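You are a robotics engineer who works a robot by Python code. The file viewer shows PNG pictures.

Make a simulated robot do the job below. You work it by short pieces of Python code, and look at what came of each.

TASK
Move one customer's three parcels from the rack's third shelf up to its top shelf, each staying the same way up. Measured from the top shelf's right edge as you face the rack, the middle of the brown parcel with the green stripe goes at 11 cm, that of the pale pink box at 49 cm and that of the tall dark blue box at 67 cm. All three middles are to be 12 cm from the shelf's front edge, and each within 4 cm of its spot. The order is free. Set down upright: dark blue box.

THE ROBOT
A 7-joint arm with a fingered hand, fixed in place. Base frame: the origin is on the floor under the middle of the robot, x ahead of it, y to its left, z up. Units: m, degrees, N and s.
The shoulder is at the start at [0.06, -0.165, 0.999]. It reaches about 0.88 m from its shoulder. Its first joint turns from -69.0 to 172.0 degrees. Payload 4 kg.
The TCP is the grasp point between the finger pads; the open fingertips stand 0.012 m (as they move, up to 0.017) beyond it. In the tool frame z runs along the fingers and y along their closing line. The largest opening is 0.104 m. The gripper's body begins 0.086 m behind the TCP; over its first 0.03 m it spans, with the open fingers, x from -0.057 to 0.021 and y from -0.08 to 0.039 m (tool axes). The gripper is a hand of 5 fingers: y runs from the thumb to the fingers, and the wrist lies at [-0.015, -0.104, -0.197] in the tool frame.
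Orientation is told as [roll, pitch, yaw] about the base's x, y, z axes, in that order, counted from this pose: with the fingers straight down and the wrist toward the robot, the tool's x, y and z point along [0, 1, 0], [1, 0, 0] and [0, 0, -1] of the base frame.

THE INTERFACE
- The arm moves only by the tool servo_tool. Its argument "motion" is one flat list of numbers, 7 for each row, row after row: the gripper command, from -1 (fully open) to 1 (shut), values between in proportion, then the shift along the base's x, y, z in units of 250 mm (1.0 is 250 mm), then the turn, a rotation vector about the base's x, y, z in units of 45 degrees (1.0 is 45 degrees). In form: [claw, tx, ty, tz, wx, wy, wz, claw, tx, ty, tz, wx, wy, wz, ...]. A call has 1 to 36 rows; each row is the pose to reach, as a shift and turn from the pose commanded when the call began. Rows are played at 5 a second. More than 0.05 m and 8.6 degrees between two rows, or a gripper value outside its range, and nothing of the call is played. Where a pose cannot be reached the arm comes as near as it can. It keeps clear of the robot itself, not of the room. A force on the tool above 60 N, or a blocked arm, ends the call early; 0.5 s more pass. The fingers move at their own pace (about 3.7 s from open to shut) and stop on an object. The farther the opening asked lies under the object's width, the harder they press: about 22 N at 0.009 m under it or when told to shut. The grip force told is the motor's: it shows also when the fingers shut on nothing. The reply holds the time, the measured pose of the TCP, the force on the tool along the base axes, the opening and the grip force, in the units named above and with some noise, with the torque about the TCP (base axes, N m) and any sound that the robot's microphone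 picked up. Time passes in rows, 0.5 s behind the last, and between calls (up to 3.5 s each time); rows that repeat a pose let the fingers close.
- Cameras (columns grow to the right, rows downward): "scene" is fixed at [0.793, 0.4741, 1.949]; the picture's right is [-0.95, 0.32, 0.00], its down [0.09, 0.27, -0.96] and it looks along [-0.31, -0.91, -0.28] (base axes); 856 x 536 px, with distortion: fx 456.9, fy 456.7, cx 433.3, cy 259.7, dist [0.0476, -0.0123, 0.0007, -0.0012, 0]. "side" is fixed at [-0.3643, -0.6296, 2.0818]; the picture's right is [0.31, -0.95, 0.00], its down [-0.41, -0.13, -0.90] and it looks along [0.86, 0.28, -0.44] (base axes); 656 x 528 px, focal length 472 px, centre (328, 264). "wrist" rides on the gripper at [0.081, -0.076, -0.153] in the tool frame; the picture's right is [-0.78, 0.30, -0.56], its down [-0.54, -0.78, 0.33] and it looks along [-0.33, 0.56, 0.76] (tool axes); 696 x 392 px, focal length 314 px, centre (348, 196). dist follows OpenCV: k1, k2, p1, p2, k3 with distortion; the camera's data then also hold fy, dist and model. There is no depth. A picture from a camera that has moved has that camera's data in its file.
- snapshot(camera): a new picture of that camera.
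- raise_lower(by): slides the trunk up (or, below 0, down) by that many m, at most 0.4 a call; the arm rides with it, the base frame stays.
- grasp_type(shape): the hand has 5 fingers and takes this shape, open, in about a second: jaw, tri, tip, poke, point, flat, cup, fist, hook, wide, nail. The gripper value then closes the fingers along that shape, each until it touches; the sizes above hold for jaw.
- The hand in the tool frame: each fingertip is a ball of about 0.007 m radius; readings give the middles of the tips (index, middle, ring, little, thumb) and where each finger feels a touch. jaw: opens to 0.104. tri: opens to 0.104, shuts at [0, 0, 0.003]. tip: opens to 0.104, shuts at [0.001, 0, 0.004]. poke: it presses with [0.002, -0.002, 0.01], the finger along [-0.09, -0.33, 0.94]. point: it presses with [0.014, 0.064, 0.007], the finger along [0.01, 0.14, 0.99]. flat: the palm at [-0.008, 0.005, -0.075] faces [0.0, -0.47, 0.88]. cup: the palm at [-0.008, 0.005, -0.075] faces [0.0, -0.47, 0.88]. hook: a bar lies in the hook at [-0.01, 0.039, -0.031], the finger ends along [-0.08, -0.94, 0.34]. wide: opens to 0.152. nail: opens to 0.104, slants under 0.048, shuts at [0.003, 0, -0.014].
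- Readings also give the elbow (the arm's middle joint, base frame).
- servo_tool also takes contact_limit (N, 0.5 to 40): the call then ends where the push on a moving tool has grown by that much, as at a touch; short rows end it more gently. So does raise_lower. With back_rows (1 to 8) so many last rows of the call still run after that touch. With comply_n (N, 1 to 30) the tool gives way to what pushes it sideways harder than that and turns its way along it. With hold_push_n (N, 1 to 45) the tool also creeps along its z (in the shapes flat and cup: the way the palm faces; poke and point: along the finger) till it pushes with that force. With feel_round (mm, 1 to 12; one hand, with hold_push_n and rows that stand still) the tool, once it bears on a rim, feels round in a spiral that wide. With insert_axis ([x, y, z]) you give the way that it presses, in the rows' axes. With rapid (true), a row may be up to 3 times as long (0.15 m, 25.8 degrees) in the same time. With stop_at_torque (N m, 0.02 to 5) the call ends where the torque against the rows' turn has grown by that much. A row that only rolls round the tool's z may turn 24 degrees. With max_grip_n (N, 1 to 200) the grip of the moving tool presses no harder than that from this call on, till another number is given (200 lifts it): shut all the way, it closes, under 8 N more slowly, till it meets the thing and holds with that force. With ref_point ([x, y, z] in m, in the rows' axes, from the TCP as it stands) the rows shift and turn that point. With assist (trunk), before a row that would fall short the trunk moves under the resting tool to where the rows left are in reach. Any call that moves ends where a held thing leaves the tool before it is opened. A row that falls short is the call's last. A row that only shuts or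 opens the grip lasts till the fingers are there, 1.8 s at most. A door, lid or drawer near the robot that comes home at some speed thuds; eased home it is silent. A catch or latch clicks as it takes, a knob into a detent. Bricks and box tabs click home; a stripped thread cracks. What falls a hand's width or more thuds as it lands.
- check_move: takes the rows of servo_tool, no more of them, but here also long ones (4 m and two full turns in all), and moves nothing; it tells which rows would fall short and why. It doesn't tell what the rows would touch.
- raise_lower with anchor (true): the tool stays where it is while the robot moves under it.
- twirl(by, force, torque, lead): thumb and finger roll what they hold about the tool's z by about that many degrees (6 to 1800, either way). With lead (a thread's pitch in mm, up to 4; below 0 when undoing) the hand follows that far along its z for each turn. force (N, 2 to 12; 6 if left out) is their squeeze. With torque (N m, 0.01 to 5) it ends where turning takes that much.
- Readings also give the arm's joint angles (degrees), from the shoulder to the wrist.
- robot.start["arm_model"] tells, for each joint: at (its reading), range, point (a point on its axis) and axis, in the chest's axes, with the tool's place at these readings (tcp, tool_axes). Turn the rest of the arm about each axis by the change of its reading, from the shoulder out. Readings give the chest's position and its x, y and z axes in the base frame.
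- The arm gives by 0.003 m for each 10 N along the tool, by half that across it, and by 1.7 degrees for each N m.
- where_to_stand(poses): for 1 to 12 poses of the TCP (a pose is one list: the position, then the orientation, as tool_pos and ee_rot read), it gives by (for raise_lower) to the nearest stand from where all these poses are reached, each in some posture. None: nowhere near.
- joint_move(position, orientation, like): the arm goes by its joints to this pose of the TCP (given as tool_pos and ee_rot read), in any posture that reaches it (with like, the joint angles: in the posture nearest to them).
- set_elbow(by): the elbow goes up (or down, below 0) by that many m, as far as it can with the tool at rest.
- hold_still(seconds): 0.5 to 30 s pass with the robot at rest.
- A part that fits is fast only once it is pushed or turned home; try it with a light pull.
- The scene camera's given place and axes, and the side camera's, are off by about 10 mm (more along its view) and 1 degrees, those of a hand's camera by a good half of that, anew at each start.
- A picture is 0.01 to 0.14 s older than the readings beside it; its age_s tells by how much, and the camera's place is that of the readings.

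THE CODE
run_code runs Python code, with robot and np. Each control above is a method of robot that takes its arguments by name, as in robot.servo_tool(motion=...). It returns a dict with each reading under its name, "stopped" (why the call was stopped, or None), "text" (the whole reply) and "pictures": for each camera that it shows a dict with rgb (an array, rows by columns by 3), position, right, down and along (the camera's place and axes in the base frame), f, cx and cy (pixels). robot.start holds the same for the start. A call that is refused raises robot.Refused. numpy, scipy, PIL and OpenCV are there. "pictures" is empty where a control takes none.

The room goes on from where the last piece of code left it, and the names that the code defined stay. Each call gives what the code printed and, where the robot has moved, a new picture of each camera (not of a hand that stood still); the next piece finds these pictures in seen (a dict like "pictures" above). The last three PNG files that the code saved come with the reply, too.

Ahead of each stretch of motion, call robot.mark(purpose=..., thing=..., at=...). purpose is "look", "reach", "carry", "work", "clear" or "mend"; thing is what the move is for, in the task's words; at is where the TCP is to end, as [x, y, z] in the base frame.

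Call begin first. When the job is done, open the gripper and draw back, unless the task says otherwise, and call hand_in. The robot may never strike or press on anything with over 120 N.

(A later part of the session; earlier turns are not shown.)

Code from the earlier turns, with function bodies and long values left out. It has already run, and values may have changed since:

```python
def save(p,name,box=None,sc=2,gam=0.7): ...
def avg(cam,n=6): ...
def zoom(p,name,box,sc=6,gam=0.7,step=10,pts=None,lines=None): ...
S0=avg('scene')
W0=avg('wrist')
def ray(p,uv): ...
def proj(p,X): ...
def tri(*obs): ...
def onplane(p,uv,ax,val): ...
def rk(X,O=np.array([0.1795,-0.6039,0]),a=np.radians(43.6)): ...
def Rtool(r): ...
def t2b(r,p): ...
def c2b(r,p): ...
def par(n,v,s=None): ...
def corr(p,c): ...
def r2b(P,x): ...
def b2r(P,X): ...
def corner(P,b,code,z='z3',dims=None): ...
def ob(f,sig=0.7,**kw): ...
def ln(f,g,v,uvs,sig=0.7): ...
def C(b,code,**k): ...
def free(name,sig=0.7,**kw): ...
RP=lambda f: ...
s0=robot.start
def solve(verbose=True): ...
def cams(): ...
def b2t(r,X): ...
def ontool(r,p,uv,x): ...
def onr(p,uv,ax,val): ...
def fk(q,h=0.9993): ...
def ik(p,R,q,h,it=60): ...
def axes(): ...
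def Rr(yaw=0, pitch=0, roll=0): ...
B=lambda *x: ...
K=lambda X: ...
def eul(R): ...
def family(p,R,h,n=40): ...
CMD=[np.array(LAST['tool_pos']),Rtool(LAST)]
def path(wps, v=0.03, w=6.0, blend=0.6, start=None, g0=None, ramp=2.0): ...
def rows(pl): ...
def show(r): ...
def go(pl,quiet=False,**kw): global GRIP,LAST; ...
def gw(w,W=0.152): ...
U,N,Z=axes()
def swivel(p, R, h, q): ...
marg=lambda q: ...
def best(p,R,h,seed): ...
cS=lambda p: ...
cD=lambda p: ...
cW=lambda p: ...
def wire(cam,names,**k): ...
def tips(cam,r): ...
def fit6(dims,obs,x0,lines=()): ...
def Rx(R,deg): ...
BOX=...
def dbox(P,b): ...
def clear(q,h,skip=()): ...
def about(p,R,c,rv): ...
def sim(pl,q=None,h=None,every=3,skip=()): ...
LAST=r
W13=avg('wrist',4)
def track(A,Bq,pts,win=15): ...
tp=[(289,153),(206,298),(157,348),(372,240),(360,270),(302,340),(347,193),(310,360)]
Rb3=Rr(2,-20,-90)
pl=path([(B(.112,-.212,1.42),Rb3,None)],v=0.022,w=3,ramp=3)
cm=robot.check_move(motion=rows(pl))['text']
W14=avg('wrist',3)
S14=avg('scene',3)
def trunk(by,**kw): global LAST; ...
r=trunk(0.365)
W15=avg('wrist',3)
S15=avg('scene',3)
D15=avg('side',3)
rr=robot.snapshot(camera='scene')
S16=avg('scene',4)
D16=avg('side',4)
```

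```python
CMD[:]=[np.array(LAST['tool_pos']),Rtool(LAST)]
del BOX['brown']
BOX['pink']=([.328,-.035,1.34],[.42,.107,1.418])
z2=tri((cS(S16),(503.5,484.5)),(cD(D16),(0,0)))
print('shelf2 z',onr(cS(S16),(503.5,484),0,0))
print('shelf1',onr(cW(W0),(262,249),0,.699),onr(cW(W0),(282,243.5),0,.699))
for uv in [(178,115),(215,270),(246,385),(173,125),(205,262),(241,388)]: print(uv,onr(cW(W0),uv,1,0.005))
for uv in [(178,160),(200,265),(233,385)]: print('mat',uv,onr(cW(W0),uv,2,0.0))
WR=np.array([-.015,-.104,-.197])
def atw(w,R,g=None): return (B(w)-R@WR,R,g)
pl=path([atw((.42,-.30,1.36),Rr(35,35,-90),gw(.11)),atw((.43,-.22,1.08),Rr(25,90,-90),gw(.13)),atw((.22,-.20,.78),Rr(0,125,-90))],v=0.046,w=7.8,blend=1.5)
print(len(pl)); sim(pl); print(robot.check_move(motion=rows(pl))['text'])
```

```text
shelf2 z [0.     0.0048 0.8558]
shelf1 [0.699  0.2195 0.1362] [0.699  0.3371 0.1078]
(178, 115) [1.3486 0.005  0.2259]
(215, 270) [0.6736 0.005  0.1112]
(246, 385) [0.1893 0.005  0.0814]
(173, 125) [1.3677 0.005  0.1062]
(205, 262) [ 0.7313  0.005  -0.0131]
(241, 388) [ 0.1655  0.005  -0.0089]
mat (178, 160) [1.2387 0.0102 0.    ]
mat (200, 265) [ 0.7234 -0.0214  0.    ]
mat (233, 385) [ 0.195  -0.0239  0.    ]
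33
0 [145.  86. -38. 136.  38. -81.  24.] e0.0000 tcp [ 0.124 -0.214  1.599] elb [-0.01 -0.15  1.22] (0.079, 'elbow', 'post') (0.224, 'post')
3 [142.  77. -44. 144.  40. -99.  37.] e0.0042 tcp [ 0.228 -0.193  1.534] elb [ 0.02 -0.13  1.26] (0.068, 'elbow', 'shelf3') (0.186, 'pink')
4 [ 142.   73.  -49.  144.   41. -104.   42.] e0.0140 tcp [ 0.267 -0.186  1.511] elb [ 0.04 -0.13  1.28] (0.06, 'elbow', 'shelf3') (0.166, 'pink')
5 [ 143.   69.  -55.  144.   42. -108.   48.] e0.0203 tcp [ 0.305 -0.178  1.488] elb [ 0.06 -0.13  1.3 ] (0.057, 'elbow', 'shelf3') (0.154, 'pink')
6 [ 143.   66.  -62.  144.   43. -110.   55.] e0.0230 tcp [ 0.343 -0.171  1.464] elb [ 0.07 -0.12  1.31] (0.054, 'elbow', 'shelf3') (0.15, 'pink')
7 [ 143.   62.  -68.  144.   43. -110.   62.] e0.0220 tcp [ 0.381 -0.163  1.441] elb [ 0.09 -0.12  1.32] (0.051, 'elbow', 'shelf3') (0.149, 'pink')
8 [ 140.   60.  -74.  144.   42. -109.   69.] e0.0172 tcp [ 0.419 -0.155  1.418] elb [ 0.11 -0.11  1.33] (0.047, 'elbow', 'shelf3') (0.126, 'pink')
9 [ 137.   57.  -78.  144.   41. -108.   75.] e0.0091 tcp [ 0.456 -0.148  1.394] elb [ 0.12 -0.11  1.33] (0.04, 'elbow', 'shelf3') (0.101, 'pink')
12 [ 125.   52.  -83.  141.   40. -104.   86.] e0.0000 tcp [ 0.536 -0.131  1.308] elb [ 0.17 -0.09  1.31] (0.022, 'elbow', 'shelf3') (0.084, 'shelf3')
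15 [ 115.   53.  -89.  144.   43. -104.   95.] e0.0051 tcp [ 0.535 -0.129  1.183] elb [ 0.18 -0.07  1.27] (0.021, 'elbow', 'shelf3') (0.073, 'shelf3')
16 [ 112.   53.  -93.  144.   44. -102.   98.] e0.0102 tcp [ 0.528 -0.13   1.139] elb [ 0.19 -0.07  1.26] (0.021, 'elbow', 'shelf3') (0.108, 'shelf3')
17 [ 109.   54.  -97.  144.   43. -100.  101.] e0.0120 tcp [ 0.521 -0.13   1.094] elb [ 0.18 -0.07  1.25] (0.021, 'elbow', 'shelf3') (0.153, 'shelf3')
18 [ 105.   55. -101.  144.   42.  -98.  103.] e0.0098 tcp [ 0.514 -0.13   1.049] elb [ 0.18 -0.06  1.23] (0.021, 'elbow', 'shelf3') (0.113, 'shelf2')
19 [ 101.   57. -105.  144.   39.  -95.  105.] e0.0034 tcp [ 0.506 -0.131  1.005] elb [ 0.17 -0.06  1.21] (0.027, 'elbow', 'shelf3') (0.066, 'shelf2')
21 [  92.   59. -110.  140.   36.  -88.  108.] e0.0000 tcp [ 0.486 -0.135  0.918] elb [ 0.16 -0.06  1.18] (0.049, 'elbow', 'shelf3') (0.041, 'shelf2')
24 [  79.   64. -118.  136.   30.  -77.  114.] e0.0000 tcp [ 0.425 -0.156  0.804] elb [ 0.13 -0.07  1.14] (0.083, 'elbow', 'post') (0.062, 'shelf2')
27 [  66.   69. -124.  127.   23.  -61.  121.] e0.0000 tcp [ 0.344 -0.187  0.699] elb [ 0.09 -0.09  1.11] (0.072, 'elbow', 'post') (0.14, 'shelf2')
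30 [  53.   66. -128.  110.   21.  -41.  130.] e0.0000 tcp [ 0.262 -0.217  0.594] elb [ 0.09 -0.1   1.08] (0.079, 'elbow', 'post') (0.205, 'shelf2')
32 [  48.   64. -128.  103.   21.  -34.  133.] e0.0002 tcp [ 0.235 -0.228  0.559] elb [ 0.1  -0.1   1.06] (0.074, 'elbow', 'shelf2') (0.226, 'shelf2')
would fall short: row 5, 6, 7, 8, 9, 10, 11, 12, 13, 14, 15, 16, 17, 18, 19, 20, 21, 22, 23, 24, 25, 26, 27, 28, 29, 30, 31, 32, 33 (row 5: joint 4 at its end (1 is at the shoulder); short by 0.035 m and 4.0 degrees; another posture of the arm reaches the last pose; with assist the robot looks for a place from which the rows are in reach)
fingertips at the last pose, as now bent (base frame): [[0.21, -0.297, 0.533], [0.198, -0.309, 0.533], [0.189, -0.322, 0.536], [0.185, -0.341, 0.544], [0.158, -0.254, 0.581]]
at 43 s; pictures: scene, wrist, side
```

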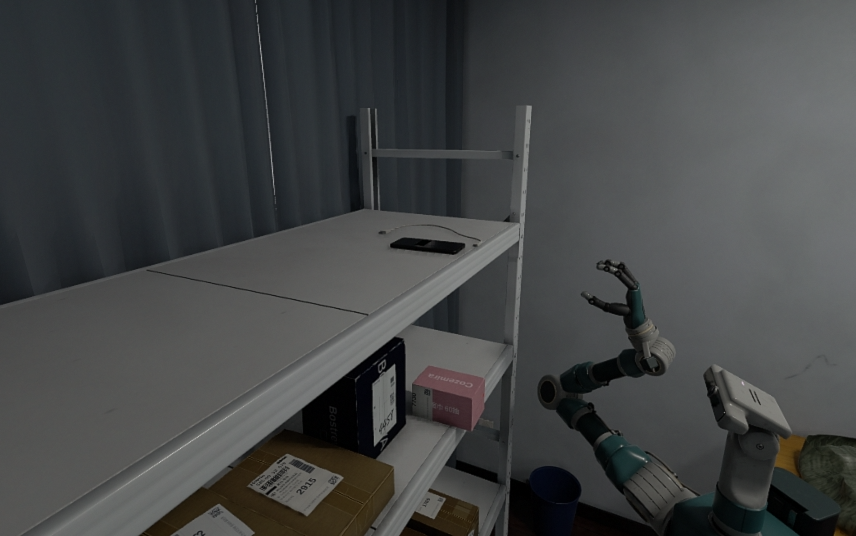

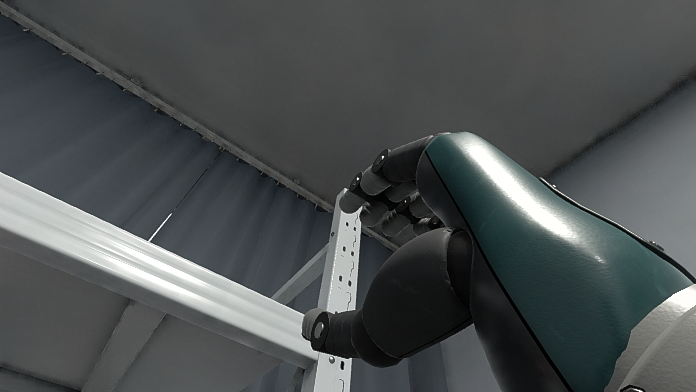

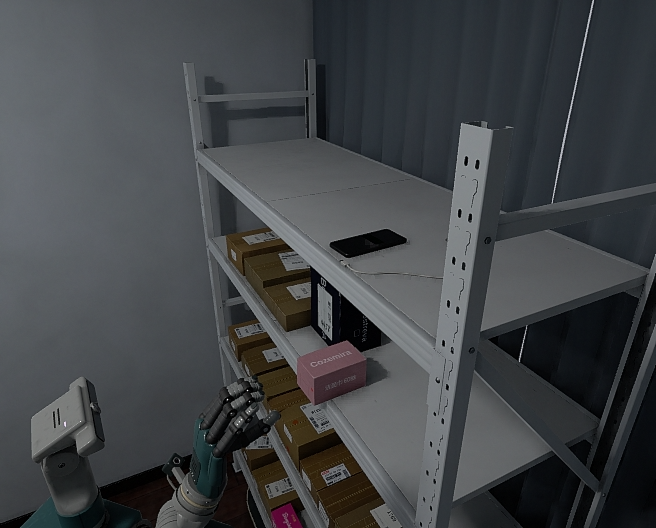

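```python
WCP=b2t(s0,W0['position']); WCA=[Rtool(s0).T@W0[k] for k in('right','down','along')]
def wcam(p,R):
    c=dict(W0); c['position']=p+R@WCP; c['right'],c['down'],c['along']=[R@a for a in WCA]; return c
VIS=[(0,0),(348,0),(695,0),(695,270),(460,130),(380,130),(370,230),(290,391),(0,391)]
def foot(p,R):
    c=wcam(p,R); print(' cam',np.round(K(c['position']),2),[np.round(K(onplane(c,uv,2,0.05))[:2],2).tolist() for uv in VIS])
def jpath(qs,h,g):
    w=[]
    for a,b in zip(qs[:-1],qs[1:]):
        for t in np.linspace(0,1,7)[1:]:
            p,R,_,_=fk(np.array(a)*(1-t)+np.array(b)*t,h); w.append((p,R,g))
    return w
q0=np.array(LAST['joint angles']);h=LAST['chest position'][2]
for qe in([5,62,-50,105,37,-15,60],[5,62,-50,105,37,-15,120],[5,62,-50,105,37,-15,0]):
    p,R,pts,axs=fk(qe,h); print(qe,'tcp',K(p),'wrist',K(pts[5]),'axis',K(B(0,0,0)+axs[6])); foot(p,R)
    pl=path(jpath([q0,[70,68,-42,122,37,-35,(22+qe[6])/2],qe],h,gw(.13)),v=.048,w=8.2); print(len(pl)); sim(pl,every=5)
    if len(pl)<=36: print(robot.check_move(motion=rows(pl))['text'][:300])
```

```text
[5, 62, -50, 105, 37, -15, 60] tcp [ 0.4673 -0.1501  0.6847] wrist [ 0.3111 -0.1343  0.8441] axis [ 0.7228  0.0967 -0.6842]
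 cam [ 0.41 -0.19  0.86] [[2.64, -0.92], [1.95, 0.64], [1.17, 2.41], [0.22, 0.82], [0.94, 0.57], [1.07, 0.31], [0.73, 0.08], [0.47, -0.27], [0.75, -0.82]]
30
0 [144.  86. -39. 135.  38. -79.  23.] e0.0000 tcp [ 0.125 -0.211  1.606] elb [-0.01 -0.15  1.22] (0.079, 'elbow', 'post') (0.221, 'post')
5 [128.  81. -51. 130.  37. -62.  32.] e0.0000 tcp [ 0.323 -0.114  1.583] elb [ 0.02 -0.13  1.23] (0.065, 'elbow', 'post') (0.104, 'pink')
10 [109.  77. -63. 126.  34. -43.  45.] e0.0000 tcp [ 0.5   -0.04   1.448] elb [ 0.06 -0.1   1.22] (0.041, 'flange', 'pink') (0.041, 'pink')
15 [ 88.  73. -72. 121.  27. -28.  61.] e0.0000 tcp [ 0.601 -0.011  1.239] elb [ 0.08 -0.09  1.18] (0.018, 'flange', 'shelf3') (0.0, 'shelf3')
20 [ 66.  71. -78. 115.  19. -20.  77.] e0.0000 tcp [ 0.603 -0.012  1.004] elb [ 0.09 -0.09  1.13] (0.056, 'flange', 'shelf2') (0.052, 'shelf2')
25 [ 40.  68. -77. 109.  10. -15.  92.] e0.0000 tcp [ 0.535 -0.082  0.789] elb [ 0.07 -0.11  1.07] (0.034, 'flange', 'shelf2') (0.0, 'shelf2')
29 [ 23.  66. -74. 105.   5. -11. 100.] e0.0001 tcp [ 0.467 -0.15   0.685] elb [ 0.06 -0.13  1.04] (0.077, 'wrist', 'shelf2') (0.106, 'shelf2')
every row is in reach
fingertips at the last pose, as now bent (base frame): [[0.443, -0.161, 0.684], [0.443, -0.176, 0.675], [0.443, -0.191, 0.669], [0.447, -0.212, 0.671], [0.36, -0.168, 0.684]]
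[5, 62, -50, 105, 37, -15, 120] tcp [ 0.4916 -0.1388  0.7121] wrist [ 0.3111 -0.1343  0.8441] axis [ 0.7228  0.0967 -0.6842]
 cam [ 0.41 -0.09  0.87] [[4.53, 0.86], [0.99, 0.44], [0.2, 0.35], [0.12, -0.15], [0.58, 0.07], [0.8, 0.06], [0.78, -0.23], [0.95, -0.81], [3.49, -2.12]]
30
0 [144.  86. -39. 134.  38. -79.  24.] e0.0000 tcp [ 0.125 -0.211  1.606] elb [-0.01 -0.15  1.22] (0.079, 'elbow', 'post') (0.222, 'post')
5 [128.  80. -50. 130.  37. -63.  42.] e0.0000 tcp [ 0.321 -0.123  1.587] elb [ 0.02 -0.13  1.23] (0.065, 'elbow', 'post') (0.111, 'pink')
10 [108.  77. -61. 126.  35. -45.  65.] e0.0000 tcp [ 0.499 -0.054  1.459] elb [ 0.06 -0.1   1.22] (0.047, 'flange', 'pink') (0.052, 'pink')
15 [ 85.  73. -68. 121.  28. -29.  91.] e0.0000 tcp [ 0.606 -0.029  1.26 ] elb [ 0.08 -0.09  1.18] (0.018, 'flange', 'shelf3') (0.0, 'shelf3')
20 [ 61.  70. -71. 115.  23. -22. 115.] e0.0000 tcp [ 0.615 -0.023  1.032] elb [ 0.09 -0.09  1.12] (0.06, 'flange', 'shelf2') (0.044, 'shelf2')
25 [ 34.  68. -69. 109.  17. -15. 136.] e0.0000 tcp [ 0.555 -0.08   0.82 ] elb [ 0.07 -0.12  1.06] (0.033, 'wrist', 'shelf2') (0.001, 'shelf2')
29 [ 17.  65. -67. 105.  16. -12. 147.] e0.0001 tcp [ 0.492 -0.139  0.712] elb [ 0.05 -0.14  1.03] (0.067, 'cam', 'shelf2') (0.148, 'shelf2')
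every row is in reach
fingertips at the last pose, as now bent (base frame): [[0.46, -0.173, 0.69], [0.448, -0.176, 0.679], [0.436, -0.181, 0.669], [0.424, -0.197, 0.661], [0.4, -0.139, 0.737]]
[5, 62, -50, 105, 37, -15, 0] tcp [ 0.446  -0.1242  0.666 ] wrist [ 0.3111 -0.1343  0.8441] axis [ 0.7228  0.0967 -0.6842]
 cam [ 0.35 -0.22  0.79] [[0.92, -0.68], [2.55, -0.12], [-2.16, -1.74], [-6.74, -13.13], [2.7, 1.21], [1.71, 0.37], [1.1, 0.44], [0.49, 0.29], [0.35, -0.21]]
31
0 [144.  86. -39. 135.  38. -79.  23.] e0.0000 tcp [ 0.124 -0.211  1.606] elb [-0.01 -0.15  1.22] (0.079, 'elbow', 'post') (0.22, 'post')
5 [129.  81. -52. 130.  37. -62.  21.] e0.0000 tcp [ 0.317 -0.11   1.584] elb [ 0.02 -0.13  1.23] (0.065, 'elbow', 'post') (0.111, 'pink')
10 [111.  77. -65. 126.  34. -43.  23.] e0.0000 tcp [ 0.488 -0.029  1.454] elb [ 0.05 -0.11  1.22] (0.043, 'flange', 'pink') (0.013, 'pink')
15 [ 93.  74. -76. 121.  26. -27.  30.] e0.0000 tcp [0.591 0.007 1.252] elb [ 0.08 -0.09  1.19] (0.018, 'flange', 'shelf3') (0.0, 'shelf3')
20 [ 74.  72. -83. 115.  16. -20.  37.] e0.0000 tcp [0.595 0.016 1.02 ] elb [ 0.09 -0.09  1.15] (0.069, 'elbow', 'post') (0.0, 'shelf2')
25 [ 51.  69. -85. 110.   4. -15.  46.] e0.0000 tcp [ 0.533 -0.041  0.806] elb [ 0.08 -0.1   1.09] (0.024, 'flange', 'shelf2') (0.004, 'shelf2')
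30 [ 29.  67. -82. 105.  -6. -11.  53.] e0.0001 tcp [ 0.446 -0.124  0.666] elb [ 0.06 -0.13  1.05] (0.081, 'elbow', 'post') (0.084, 'shelf2')
every row is in reach
fingertips at the last pose, as now bent (base frame): [[0.43, -0.169, 0.668], [0.442, -0.181, 0.671], [0.453, -0.192, 0.677], [0.464, -0.2, 0.692], [0.378, -0.232, 0.657]]
at 43 s; pictures: scene, wrist, side
```

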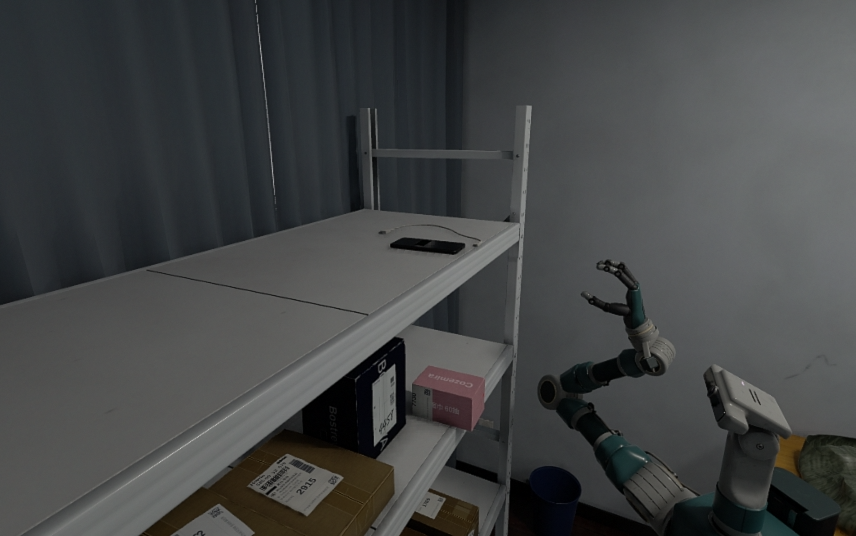

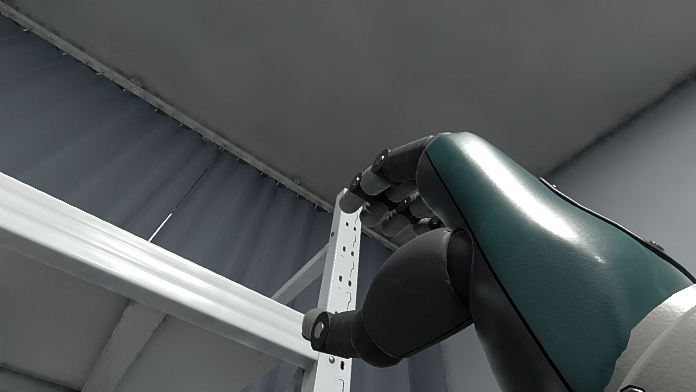

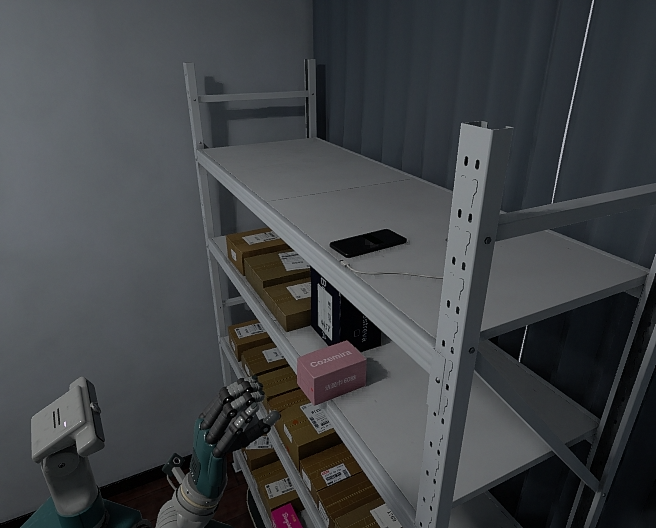

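```python
def vb(v): return v[0]*U+v[1]*N+v[2]*Z
def Rax(a,x):
    a=vb(a);a/=np.linalg.norm(a);x=vb(x);x=x-a*(x@a);x/=np.linalg.norm(x);b=np.cross(a,x)
    return np.stack([x,.602*a+.7985*b,.7985*a-.602*b],1)
cand={}
for nm,xe in[('a',(0,-1,0)),('b',(-.6,-.8,0))]:
    wp=[atw((.33,-.26,1.44),Rax((.62,.42,.62),(.7,-.3,-.6)),gw(.11)),atw((.46,-.21,1.2),Rax((.88,.25,-.4),(-.1,-.75,-.65)),gw(.13)),atw((.37,-.2,.95),Rax((.3,.15,-.95),np.add(xe,(0,-.3,-.2)))),atw((.20,-.2,.86),Rax((-.1,.12,-1),xe))]
    pl=path(wp,v=.047,w=8.0,blend=1.5); cand[nm]=pl; print(len(pl)); foot(*pl[-1][:2]); sim(pl,every=4)
    if len(pl)<=36: print(robot.check_move(motion=rows(pl))['text'][:300])
```

```text
36
 cam [ 0.19 -0.29  0.8 ] [[0.04, -0.65], [0.45, -0.2], [1.21, 0.62], [0.78, 1.86], [0.43, 0.23], [0.29, 0.04], [0.06, 0.21], [-0.53, 0.35], [-0.75, -0.33]]
0 [144.  86. -39. 135.  38. -79.  23.] e0.0000 tcp [ 0.125 -0.214  1.603] elb [-0.01 -0.15  1.22] (0.079, 'elbow', 'post') (0.223, 'post')
4 [132.  80. -49. 140.  30. -72.  31.] e0.0000 tcp [ 0.293 -0.178  1.579] elb [ 0.02 -0.13  1.24] (0.067, 'elbow', 'post') (0.15, 'pink')
8 [122.  68. -60. 136.  24. -64.  29.] e0.0000 tcp [ 0.456 -0.146  1.534] elb [ 0.09 -0.1   1.27] (0.039, 'elbow', 'shelf3') (0.09, 'pink')
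12 [113.  68. -68. 142.  31. -61.  29.] e0.0000 tcp [ 0.535 -0.141  1.384] elb [ 0.1  -0.09  1.24] (0.047, 'elbow', 'shelf3') (0.096, 'pink')
16 [101.  64. -79. 142.  33. -58.  27.] e0.0000 tcp [ 0.593 -0.143  1.208] elb [ 0.13 -0.07  1.21] (0.039, 'elbow', 'shelf3') (0.15, 'shelf3')
20 [ 90.  60. -90. 138.  35. -56.  25.] e0.0000 tcp [ 0.6   -0.149  1.04 ] elb [ 0.16 -0.06  1.18] (0.05, 'elbow', 'shelf3') (0.135, 'shelf2')
24 [  77.   65. -100.  139.   32.  -59.   32.] e0.0000 tcp [ 0.506 -0.164  0.886] elb [ 0.12 -0.07  1.14] (0.087, 'elbow', 'post') (0.133, 'shelf2')
28 [  64.   68. -110.  130.   31.  -55.   35.] e0.0000 tcp [ 0.394 -0.179  0.747] elb [ 0.1  -0.09  1.11] (0.075, 'elbow', 'post') (0.132, 'shelf2')
32 [  55.   77. -119.  124.   27.  -50.   31.] e0.0000 tcp [ 0.23  -0.186  0.673] elb [ 0.04 -0.11  1.12] (0.064, 'elbow', 'post') (0.145, 'shelf2')
35 [  51.   79. -123.  118.   25.  -47.   30.] e0.0002 tcp [ 0.143 -0.189  0.644] elb [ 0.03 -0.12  1.12] (0.065, 'elbow', 'post') (0.149, 'shelf2')
every row is in reach
fingertips at the last pose, as now bent (base frame): [[0.164, -0.351, 0.614], [0.176, -0.363, 0.616], [0.189, -0.371, 0.62], [0.208, -0.373, 0.629], [0.121, -0.394, 0.671]]
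36
 cam [ 0.13 -0.27  0.81] [[-0.29, -0.51], [0.33, -0.38], [1.25, -0.18], [1.46, 0.81], [0.55, -0.03], [0.33, -0.09], [0.25, 0.17], [-0.14, 0.64], [-0.79, 0.27]]
0 [144.  86. -39. 135.  38. -79.  23.] e0.0000 tcp [ 0.125 -0.214  1.603] elb [-0.01 -0.15  1.22] (0.079, 'elbow', 'post') (0.223, 'post')
4 [132.  80. -49. 140.  30. -72.  31.] e0.0000 tcp [ 0.293 -0.178  1.579] elb [ 0.02 -0.13  1.24] (0.067, 'elbow', 'post') (0.15, 'pink')
8 [122.  68. -60. 136.  24. -64.  29.] e0.0000 tcp [ 0.456 -0.146  1.535] elb [ 0.09 -0.1   1.27] (0.039, 'elbow', 'shelf3') (0.09, 'pink')
12 [113.  68. -68. 142.  31. -61.  29.] e0.0000 tcp [ 0.535 -0.141  1.385] elb [ 0.1  -0.09  1.24] (0.047, 'elbow', 'shelf3') (0.096, 'pink')
16 [101.  64. -79. 143.  33. -58.  27.] e0.0000 tcp [ 0.592 -0.143  1.21 ] elb [ 0.13 -0.07  1.22] (0.039, 'elbow', 'shelf3') (0.15, 'shelf3')
20 [ 91.  61. -91. 137.  36. -54.  21.] e0.0000 tcp [ 0.6   -0.147  1.042] elb [ 0.15 -0.06  1.18] (0.049, 'elbow', 'shelf3') (0.13, 'shelf2')
24 [  81.   66. -103.  138.   35.  -54.   15.] e0.0000 tcp [ 0.506 -0.154  0.889] elb [ 0.12 -0.07  1.15] (0.079, 'elbow', 'shelf3') (0.129, 'shelf2')
28 [  69.   68. -115.  130.   32.  -53.    9.] e0.0000 tcp [ 0.392 -0.161  0.75 ] elb [ 0.1  -0.08  1.12] (0.074, 'elbow', 'post') (0.136, 'shelf2')
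32 [  62.   76. -126.  124.   28.  -49.   -1.] e0.0000 tcp [ 0.229 -0.164  0.676] elb [ 0.05 -0.11  1.12] (0.065, 'elbow', 'post') (0.147, 'shelf2')
35 [  57.   78. -131.  118.   24.  -46.   -5.] e0.0002 tcp [ 0.141 -0.165  0.648] elb [ 0.04 -0.12  1.12] (0.064, 'elbow', 'post') (0.156, 'shelf2')
every row is in reach
fingertips at the last pose, as now bent (base frame): [[0.161, -0.364, 0.616], [0.178, -0.366, 0.616], [0.194, -0.366, 0.62], [0.211, -0.356, 0.626], [0.157, -0.421, 0.676]]
at 43 s; pictures: scene, wrist, side
```

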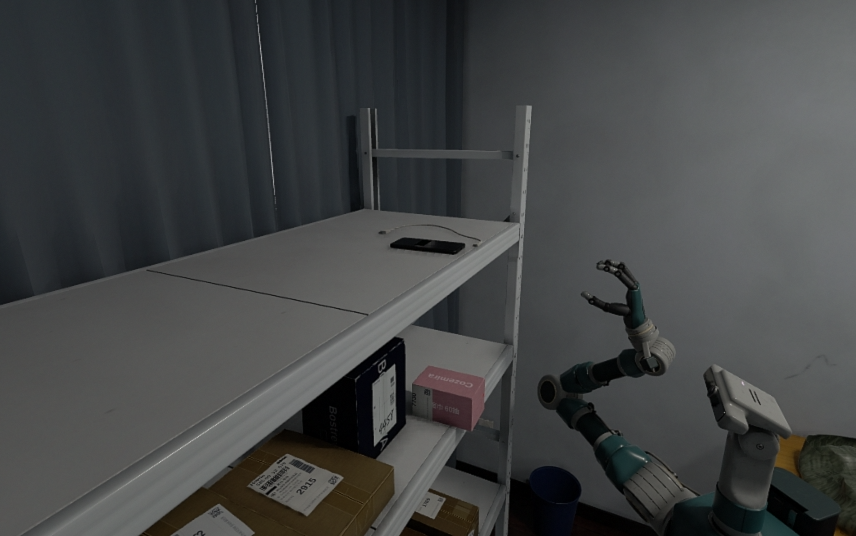

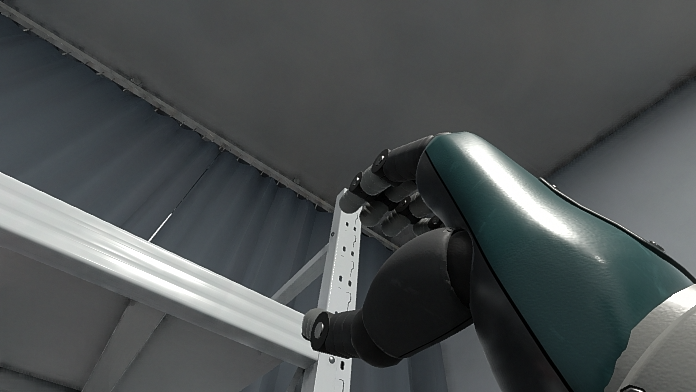

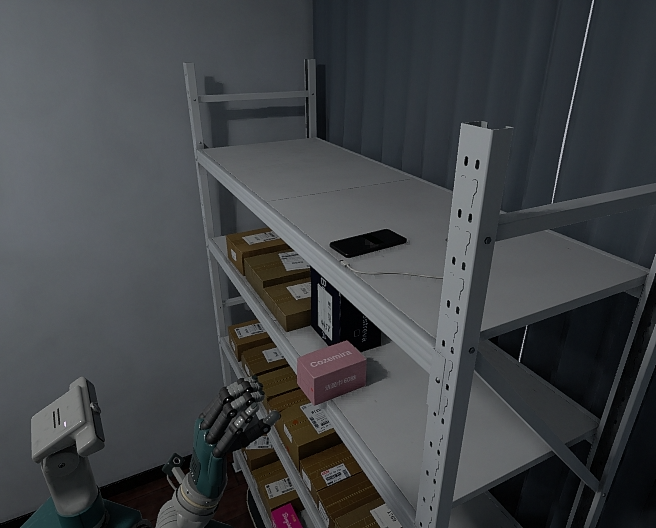

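```python
pl=cand['a']
robot.mark(purpose='mend',thing='brown parcel with the green stripe',at=[float(v) for v in pl[-1][0]])
r=go(pl); r17=r
W17=avg('wrist',4)
zoom(W17,'a.png',(0,0,696,392),2.4,step=20,gam=0.6)
```

```text
time: 51.9
tool_pos: [0.1468, -0.3713, 0.6463]
ee_rot: [-9.1, 42.4, 39.7]
contact_force: [-0.8, -0.3, -0.5]
torque: [-0.01, -0.02, -0.01]
grip_width: 0.1291
grip_force: 0.1
shape: wide
fingertips: [[0.0057, 0.0719, -0.0051], [-0.0103, 0.0722, -0.0044], [-0.0283, 0.0728, -0.0064], [-0.0425, 0.0677, -0.0275], [0.0011, -0.0717, -0.0061]]
joint angles: [45.9, 81.0, -117.4, 119.4, 24.9, -48.3, 28.6]
elbow: [0.1033, -0.4959, 1.1155]
joints allow a turn about the tool's z of: [130.0, -220.0]
trunk travel left (down, up): [-0.67, 0.24]
chest position: [0.0006, -0.0046, 1.174]
chest axes: [[1.0, 0.0, -0.0007], [0.0, 1.0, 0.0037], [0.0007, -0.0037, 1.0]]
  rack tcp [ 0.1421 -0.1883  0.6463] elbow [ 0.023  -0.1314  1.1155]
at 52 s; pictures: scene, wrist, side, a.png
```

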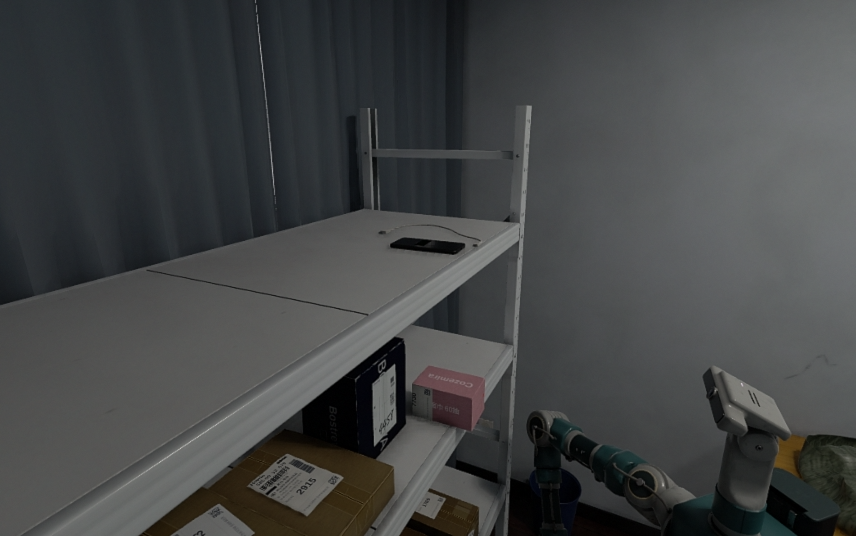

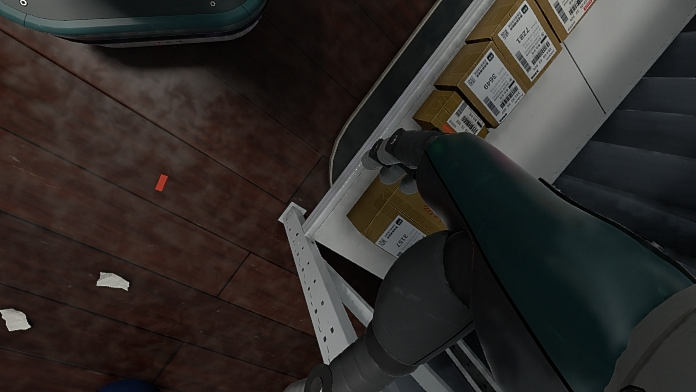

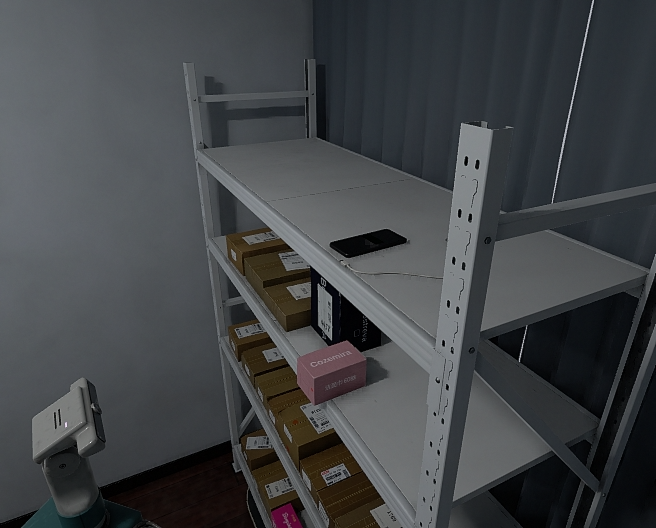

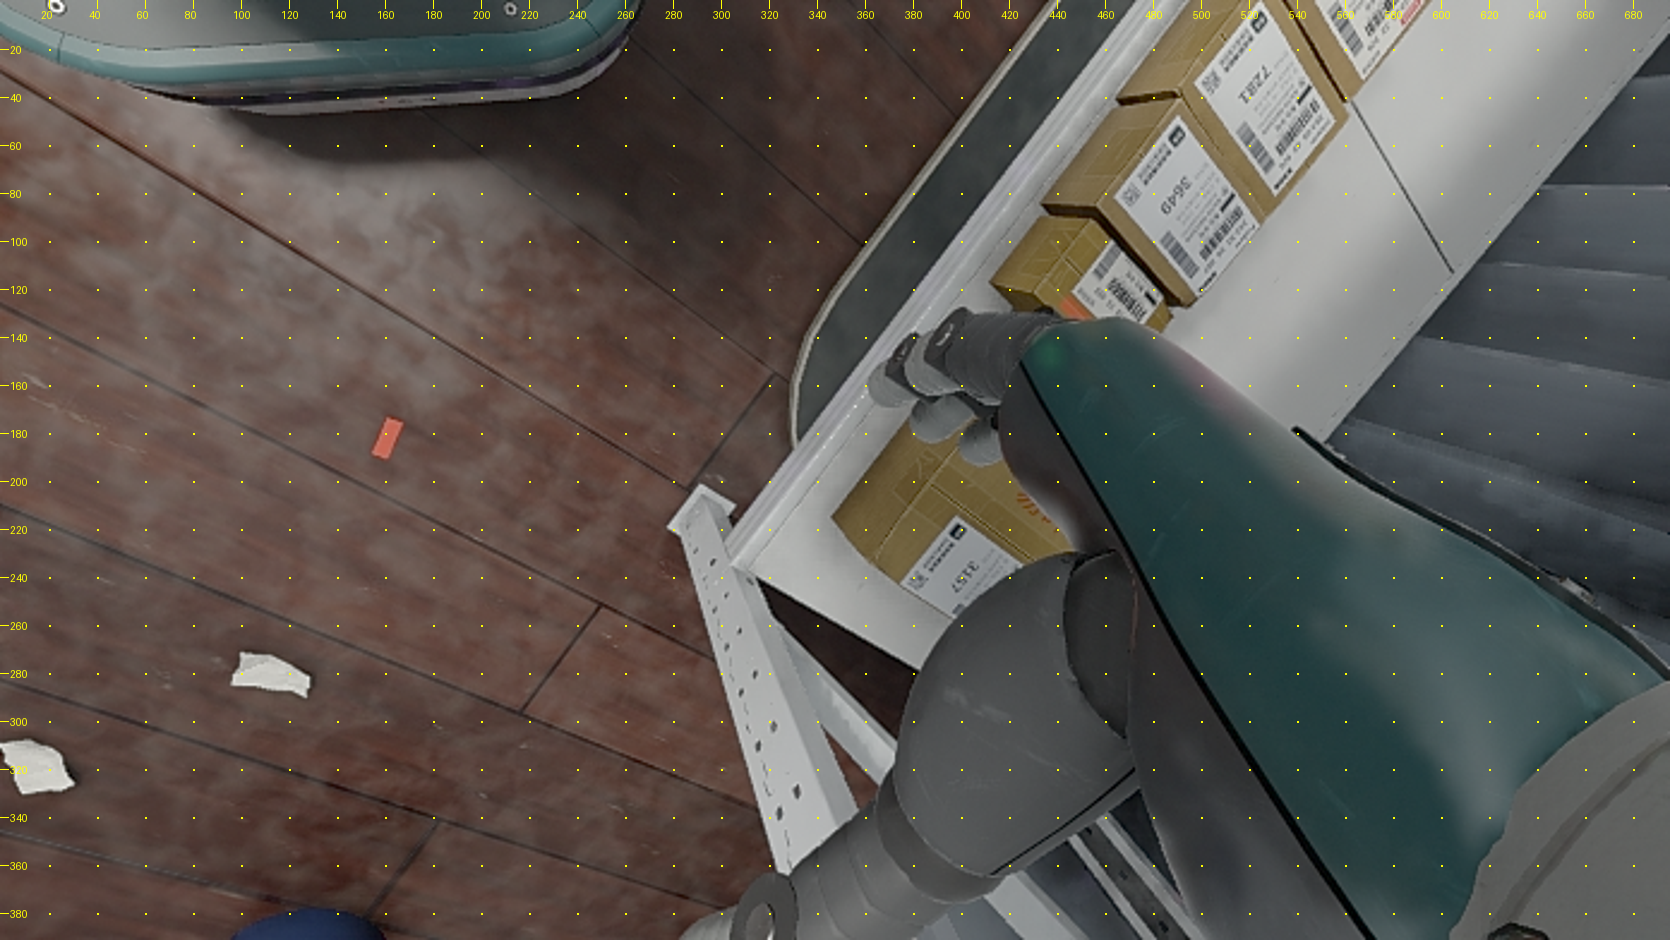

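```python
pl=path([atw((.30,-.2,.88),Rax((.55,-.05,-.83),(-.05,-1,0)))],v=.04,w=7.5); foot(*pl[-1][:2]); w=sim(pl)
cm=robot.check_move(motion=rows(pl))['text']; print(cm[:200])
if w>0.01 and cm.startswith('every'):
    robot.mark(purpose='look',thing='brown parcel with the green stripe',at=[float(v) for v in pl[-1][0]])
    r=go(pl); r18=r
    W18=avg('wrist',4)
    zoom(W18,'a.png',(0,0,696,392),2.4,step=20,gam=0.6)
```

```text
cam [ 0.32 -0.3   0.84] [[0.7, -0.9], [1.6, -0.39], [30.68, 16.16], [2.4, 3.14], [1.49, 0.33], [1.15, -0.02], [0.79, 0.1], [0.31, 0.07], [0.14, -0.4]]
0 [  46.   81. -117.  119.   25.  -47.   28.] e0.0001 tcp [ 0.152 -0.19   0.646] elb [ 0.02 -0.13  1.12] (0.065, 'elbow', 'post') (0.15, 'shelf2')
3 [  48.   79. -114.  123.   24.  -38.   31.] e0.0000 tcp [ 0.249 -0.204  0.659] elb [ 0.03 -0.12  1.11] (0.064, 'elbow', 'post') (0.154, 'shelf2')
6 [  48.   73. -108.  122.   18.  -27.   38.] e0.0000 tcp [ 0.355 -0.219  0.673] elb [ 0.06 -0.11  1.09] (0.069, 'elbow', 'post') (0.16, 'shelf2')
8 [  46.   71. -105.  121.   14.  -24.   42.] e0.0002 tcp [ 0.391 -0.225  0.678] elb [ 0.07 -0.11  1.08] (0.074, 'elbow', 'post') (0.162, 'shelf2')
every row is in reach
fingertips at the last pose, as now bent (base frame): [[0.339, -0.113, 0.679], [0.351, -0.124, 0.677], [0.365, -0.134, 0.68], [0.374, -0.147, 0.701], [0.248, -0.224, 0.688]]
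time: 54.2
tool_pos: [0.2976, -0.1717, 0.6785]
ee_rot: [1.4, 3.4, 48.9]
contact_force: [-0.2, 0.7, -1.0]
torque: [0.02, -0.01, -0.01]
grip_width: 0.1291
grip_force: 0.1
shape: wide
fingertips: [[0.0057, 0.0719, -0.0051], [-0.0103, 0.0722, -0.0044], [-0.0283, 0.0728, -0.0064], [-0.0425, 0.0677, -0.0275], [0.0011, -0.0717, -0.0061]]
joint angles: [47.3, 71.0, -106.6, 120.9, 14.2, -23.7, 42.3]
elbow: [0.1512, -0.4798, 1.0832]
joints allow a turn about the tool's z of: [140.0, -20.0]
trunk travel left (down, up): [-0.67, 0.24]
chest position: [0.0018, -0.0033, 1.1751]
chest axes: [[1.0, 0.0, -0.0011], [0.0, 1.0, 0.0033], [0.0011, -0.0033, 1.0]]
  rack tcp [ 0.3901 -0.2217  0.6785] elbow [ 0.0682 -0.1088  1.0832]
at 54 s; pictures: scene, wrist, side, a.png
```

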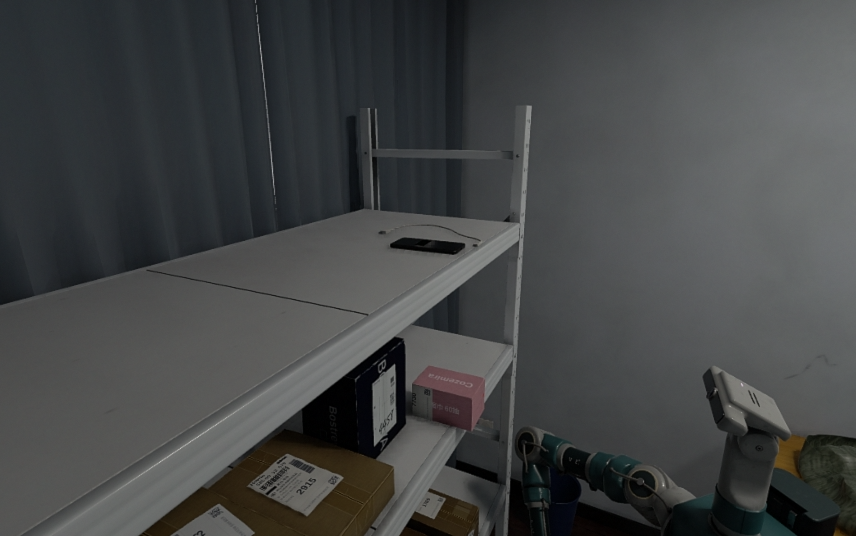

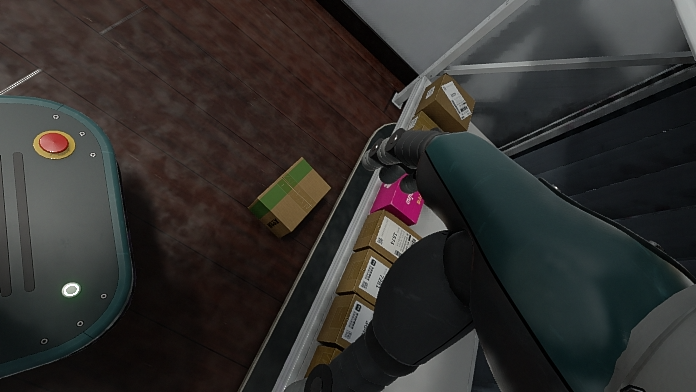

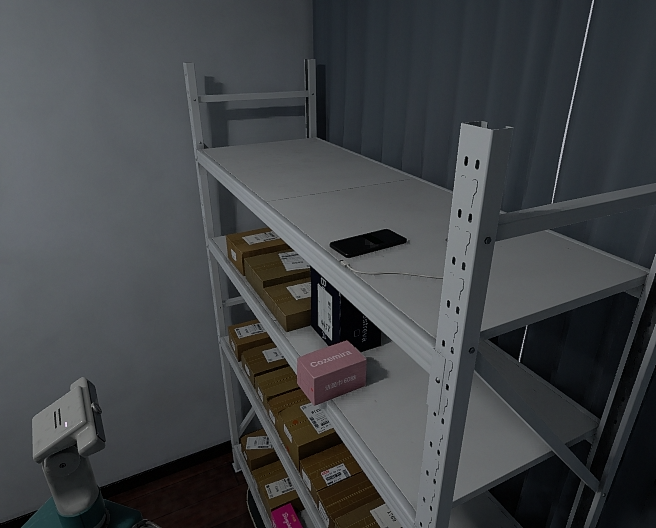

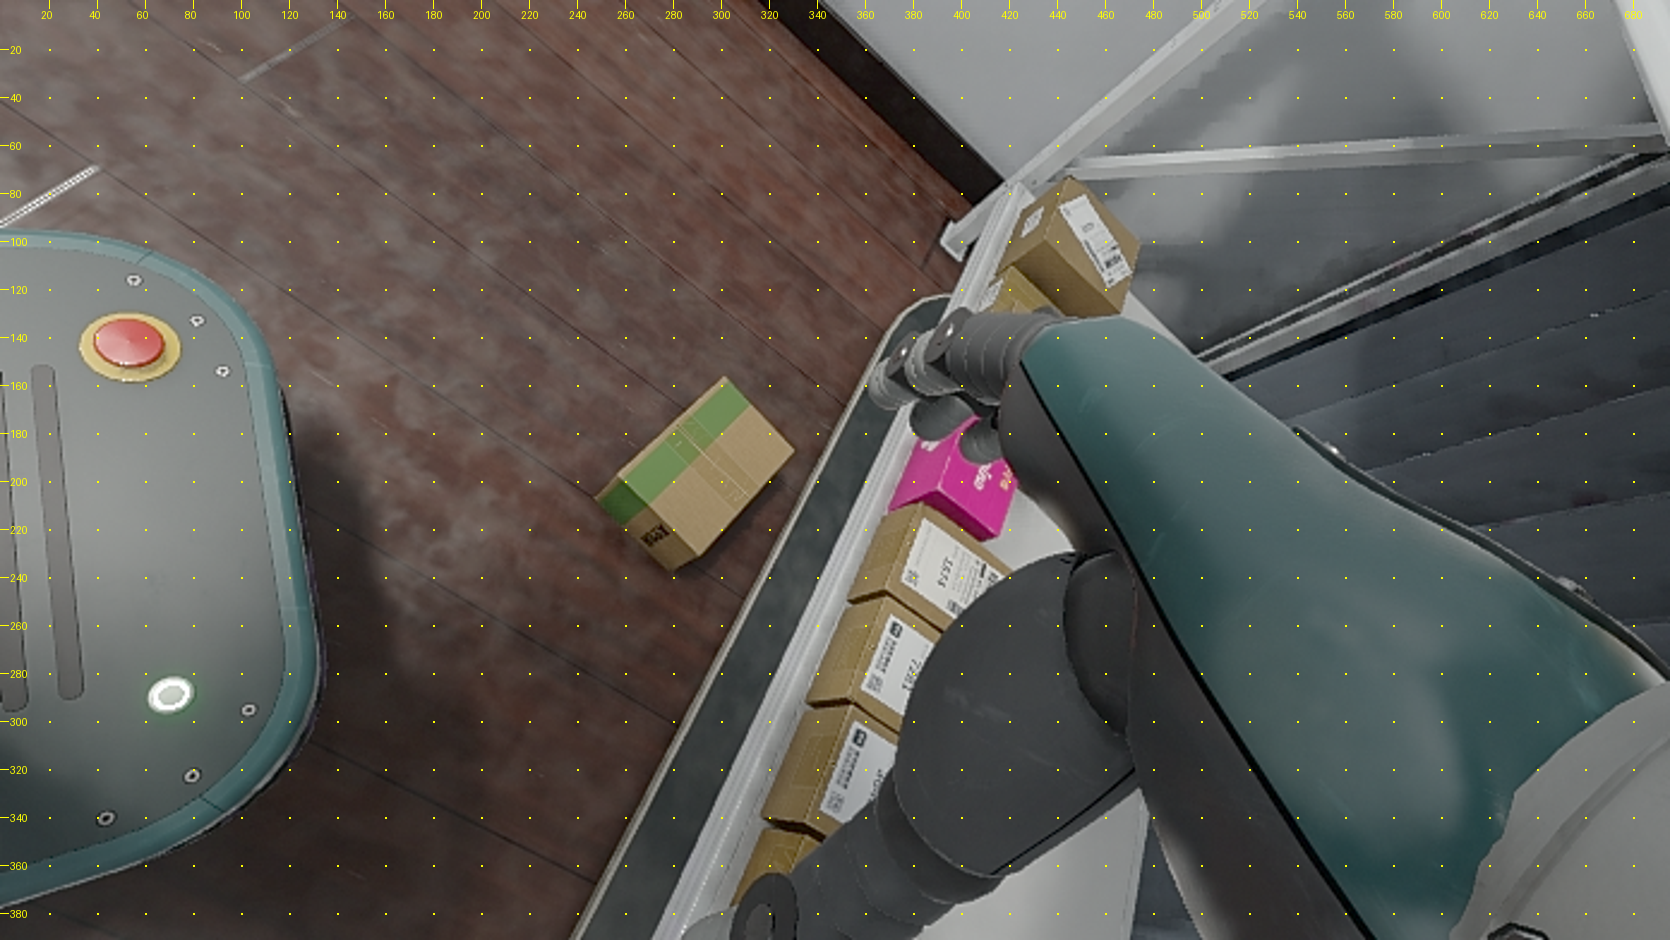

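```python
zoom(W18,'a.png',(230,140,350,250),9,gam=0.6)
c=cW(W18)
for z in(.0934,.117):
    P4=np.array([K(onplane(c,uv,2,z)) for uv in[(301.3,156),(330.5,187),(290.5,232),(256,197.5)]])
    print(z,P4[:,:2],np.linalg.norm(P4-np.roll(P4,-1,0),axis=1))
print([K(onplane(c,uv,2,0)) for uv in[(247.3,206.5),(280,237)]])
X,e=tri((cW(W17),(212,3)),(c,(44,340)));print(X,e)
X,e=tri((cW(W0),(47,384.5)),(c,(81.5,133)));print(X,e)
print([np.round(onplane(c,uv,2,.28),2) for uv in[(0,95),(70,107),(112,160),(130,280),(100,335),(0,376)]])
```

```text
0.0934 [[ 0.8287 -0.2021]
 [ 0.8042 -0.0839]
 [ 0.622  -0.1201]
 [ 0.6472 -0.2393]] [0.1207 0.1858 0.1218 0.1853]
0.117 [[ 0.8126 -0.2049]
 [ 0.7889 -0.0905]
 [ 0.6125 -0.1256]
 [ 0.6368 -0.241 ]] [0.1168 0.1799 0.1179 0.1794]
[array([ 0.652 , -0.2381,  0.    ]), array([ 0.6303, -0.1175,  0.    ])]
[ 0.0912 -0.1695  0.227 ] [array([-0.3, -0.2]), array([0.4, 0.1])]
[0.1594 0.1237 0.2493] [array([ 0.3, -0.4]), array([-0.8, -0.1])]
[array([0.08, 0.17, 0.28]), array([0.15, 0.15, 0.28]), array([0.19, 0.06, 0.28]), array([ 0.19, -0.12,  0.28]), array([ 0.15, -0.18,  0.28]), array([ 0.06, -0.19,  0.28])]
at 54 s; pictures: a.png
```

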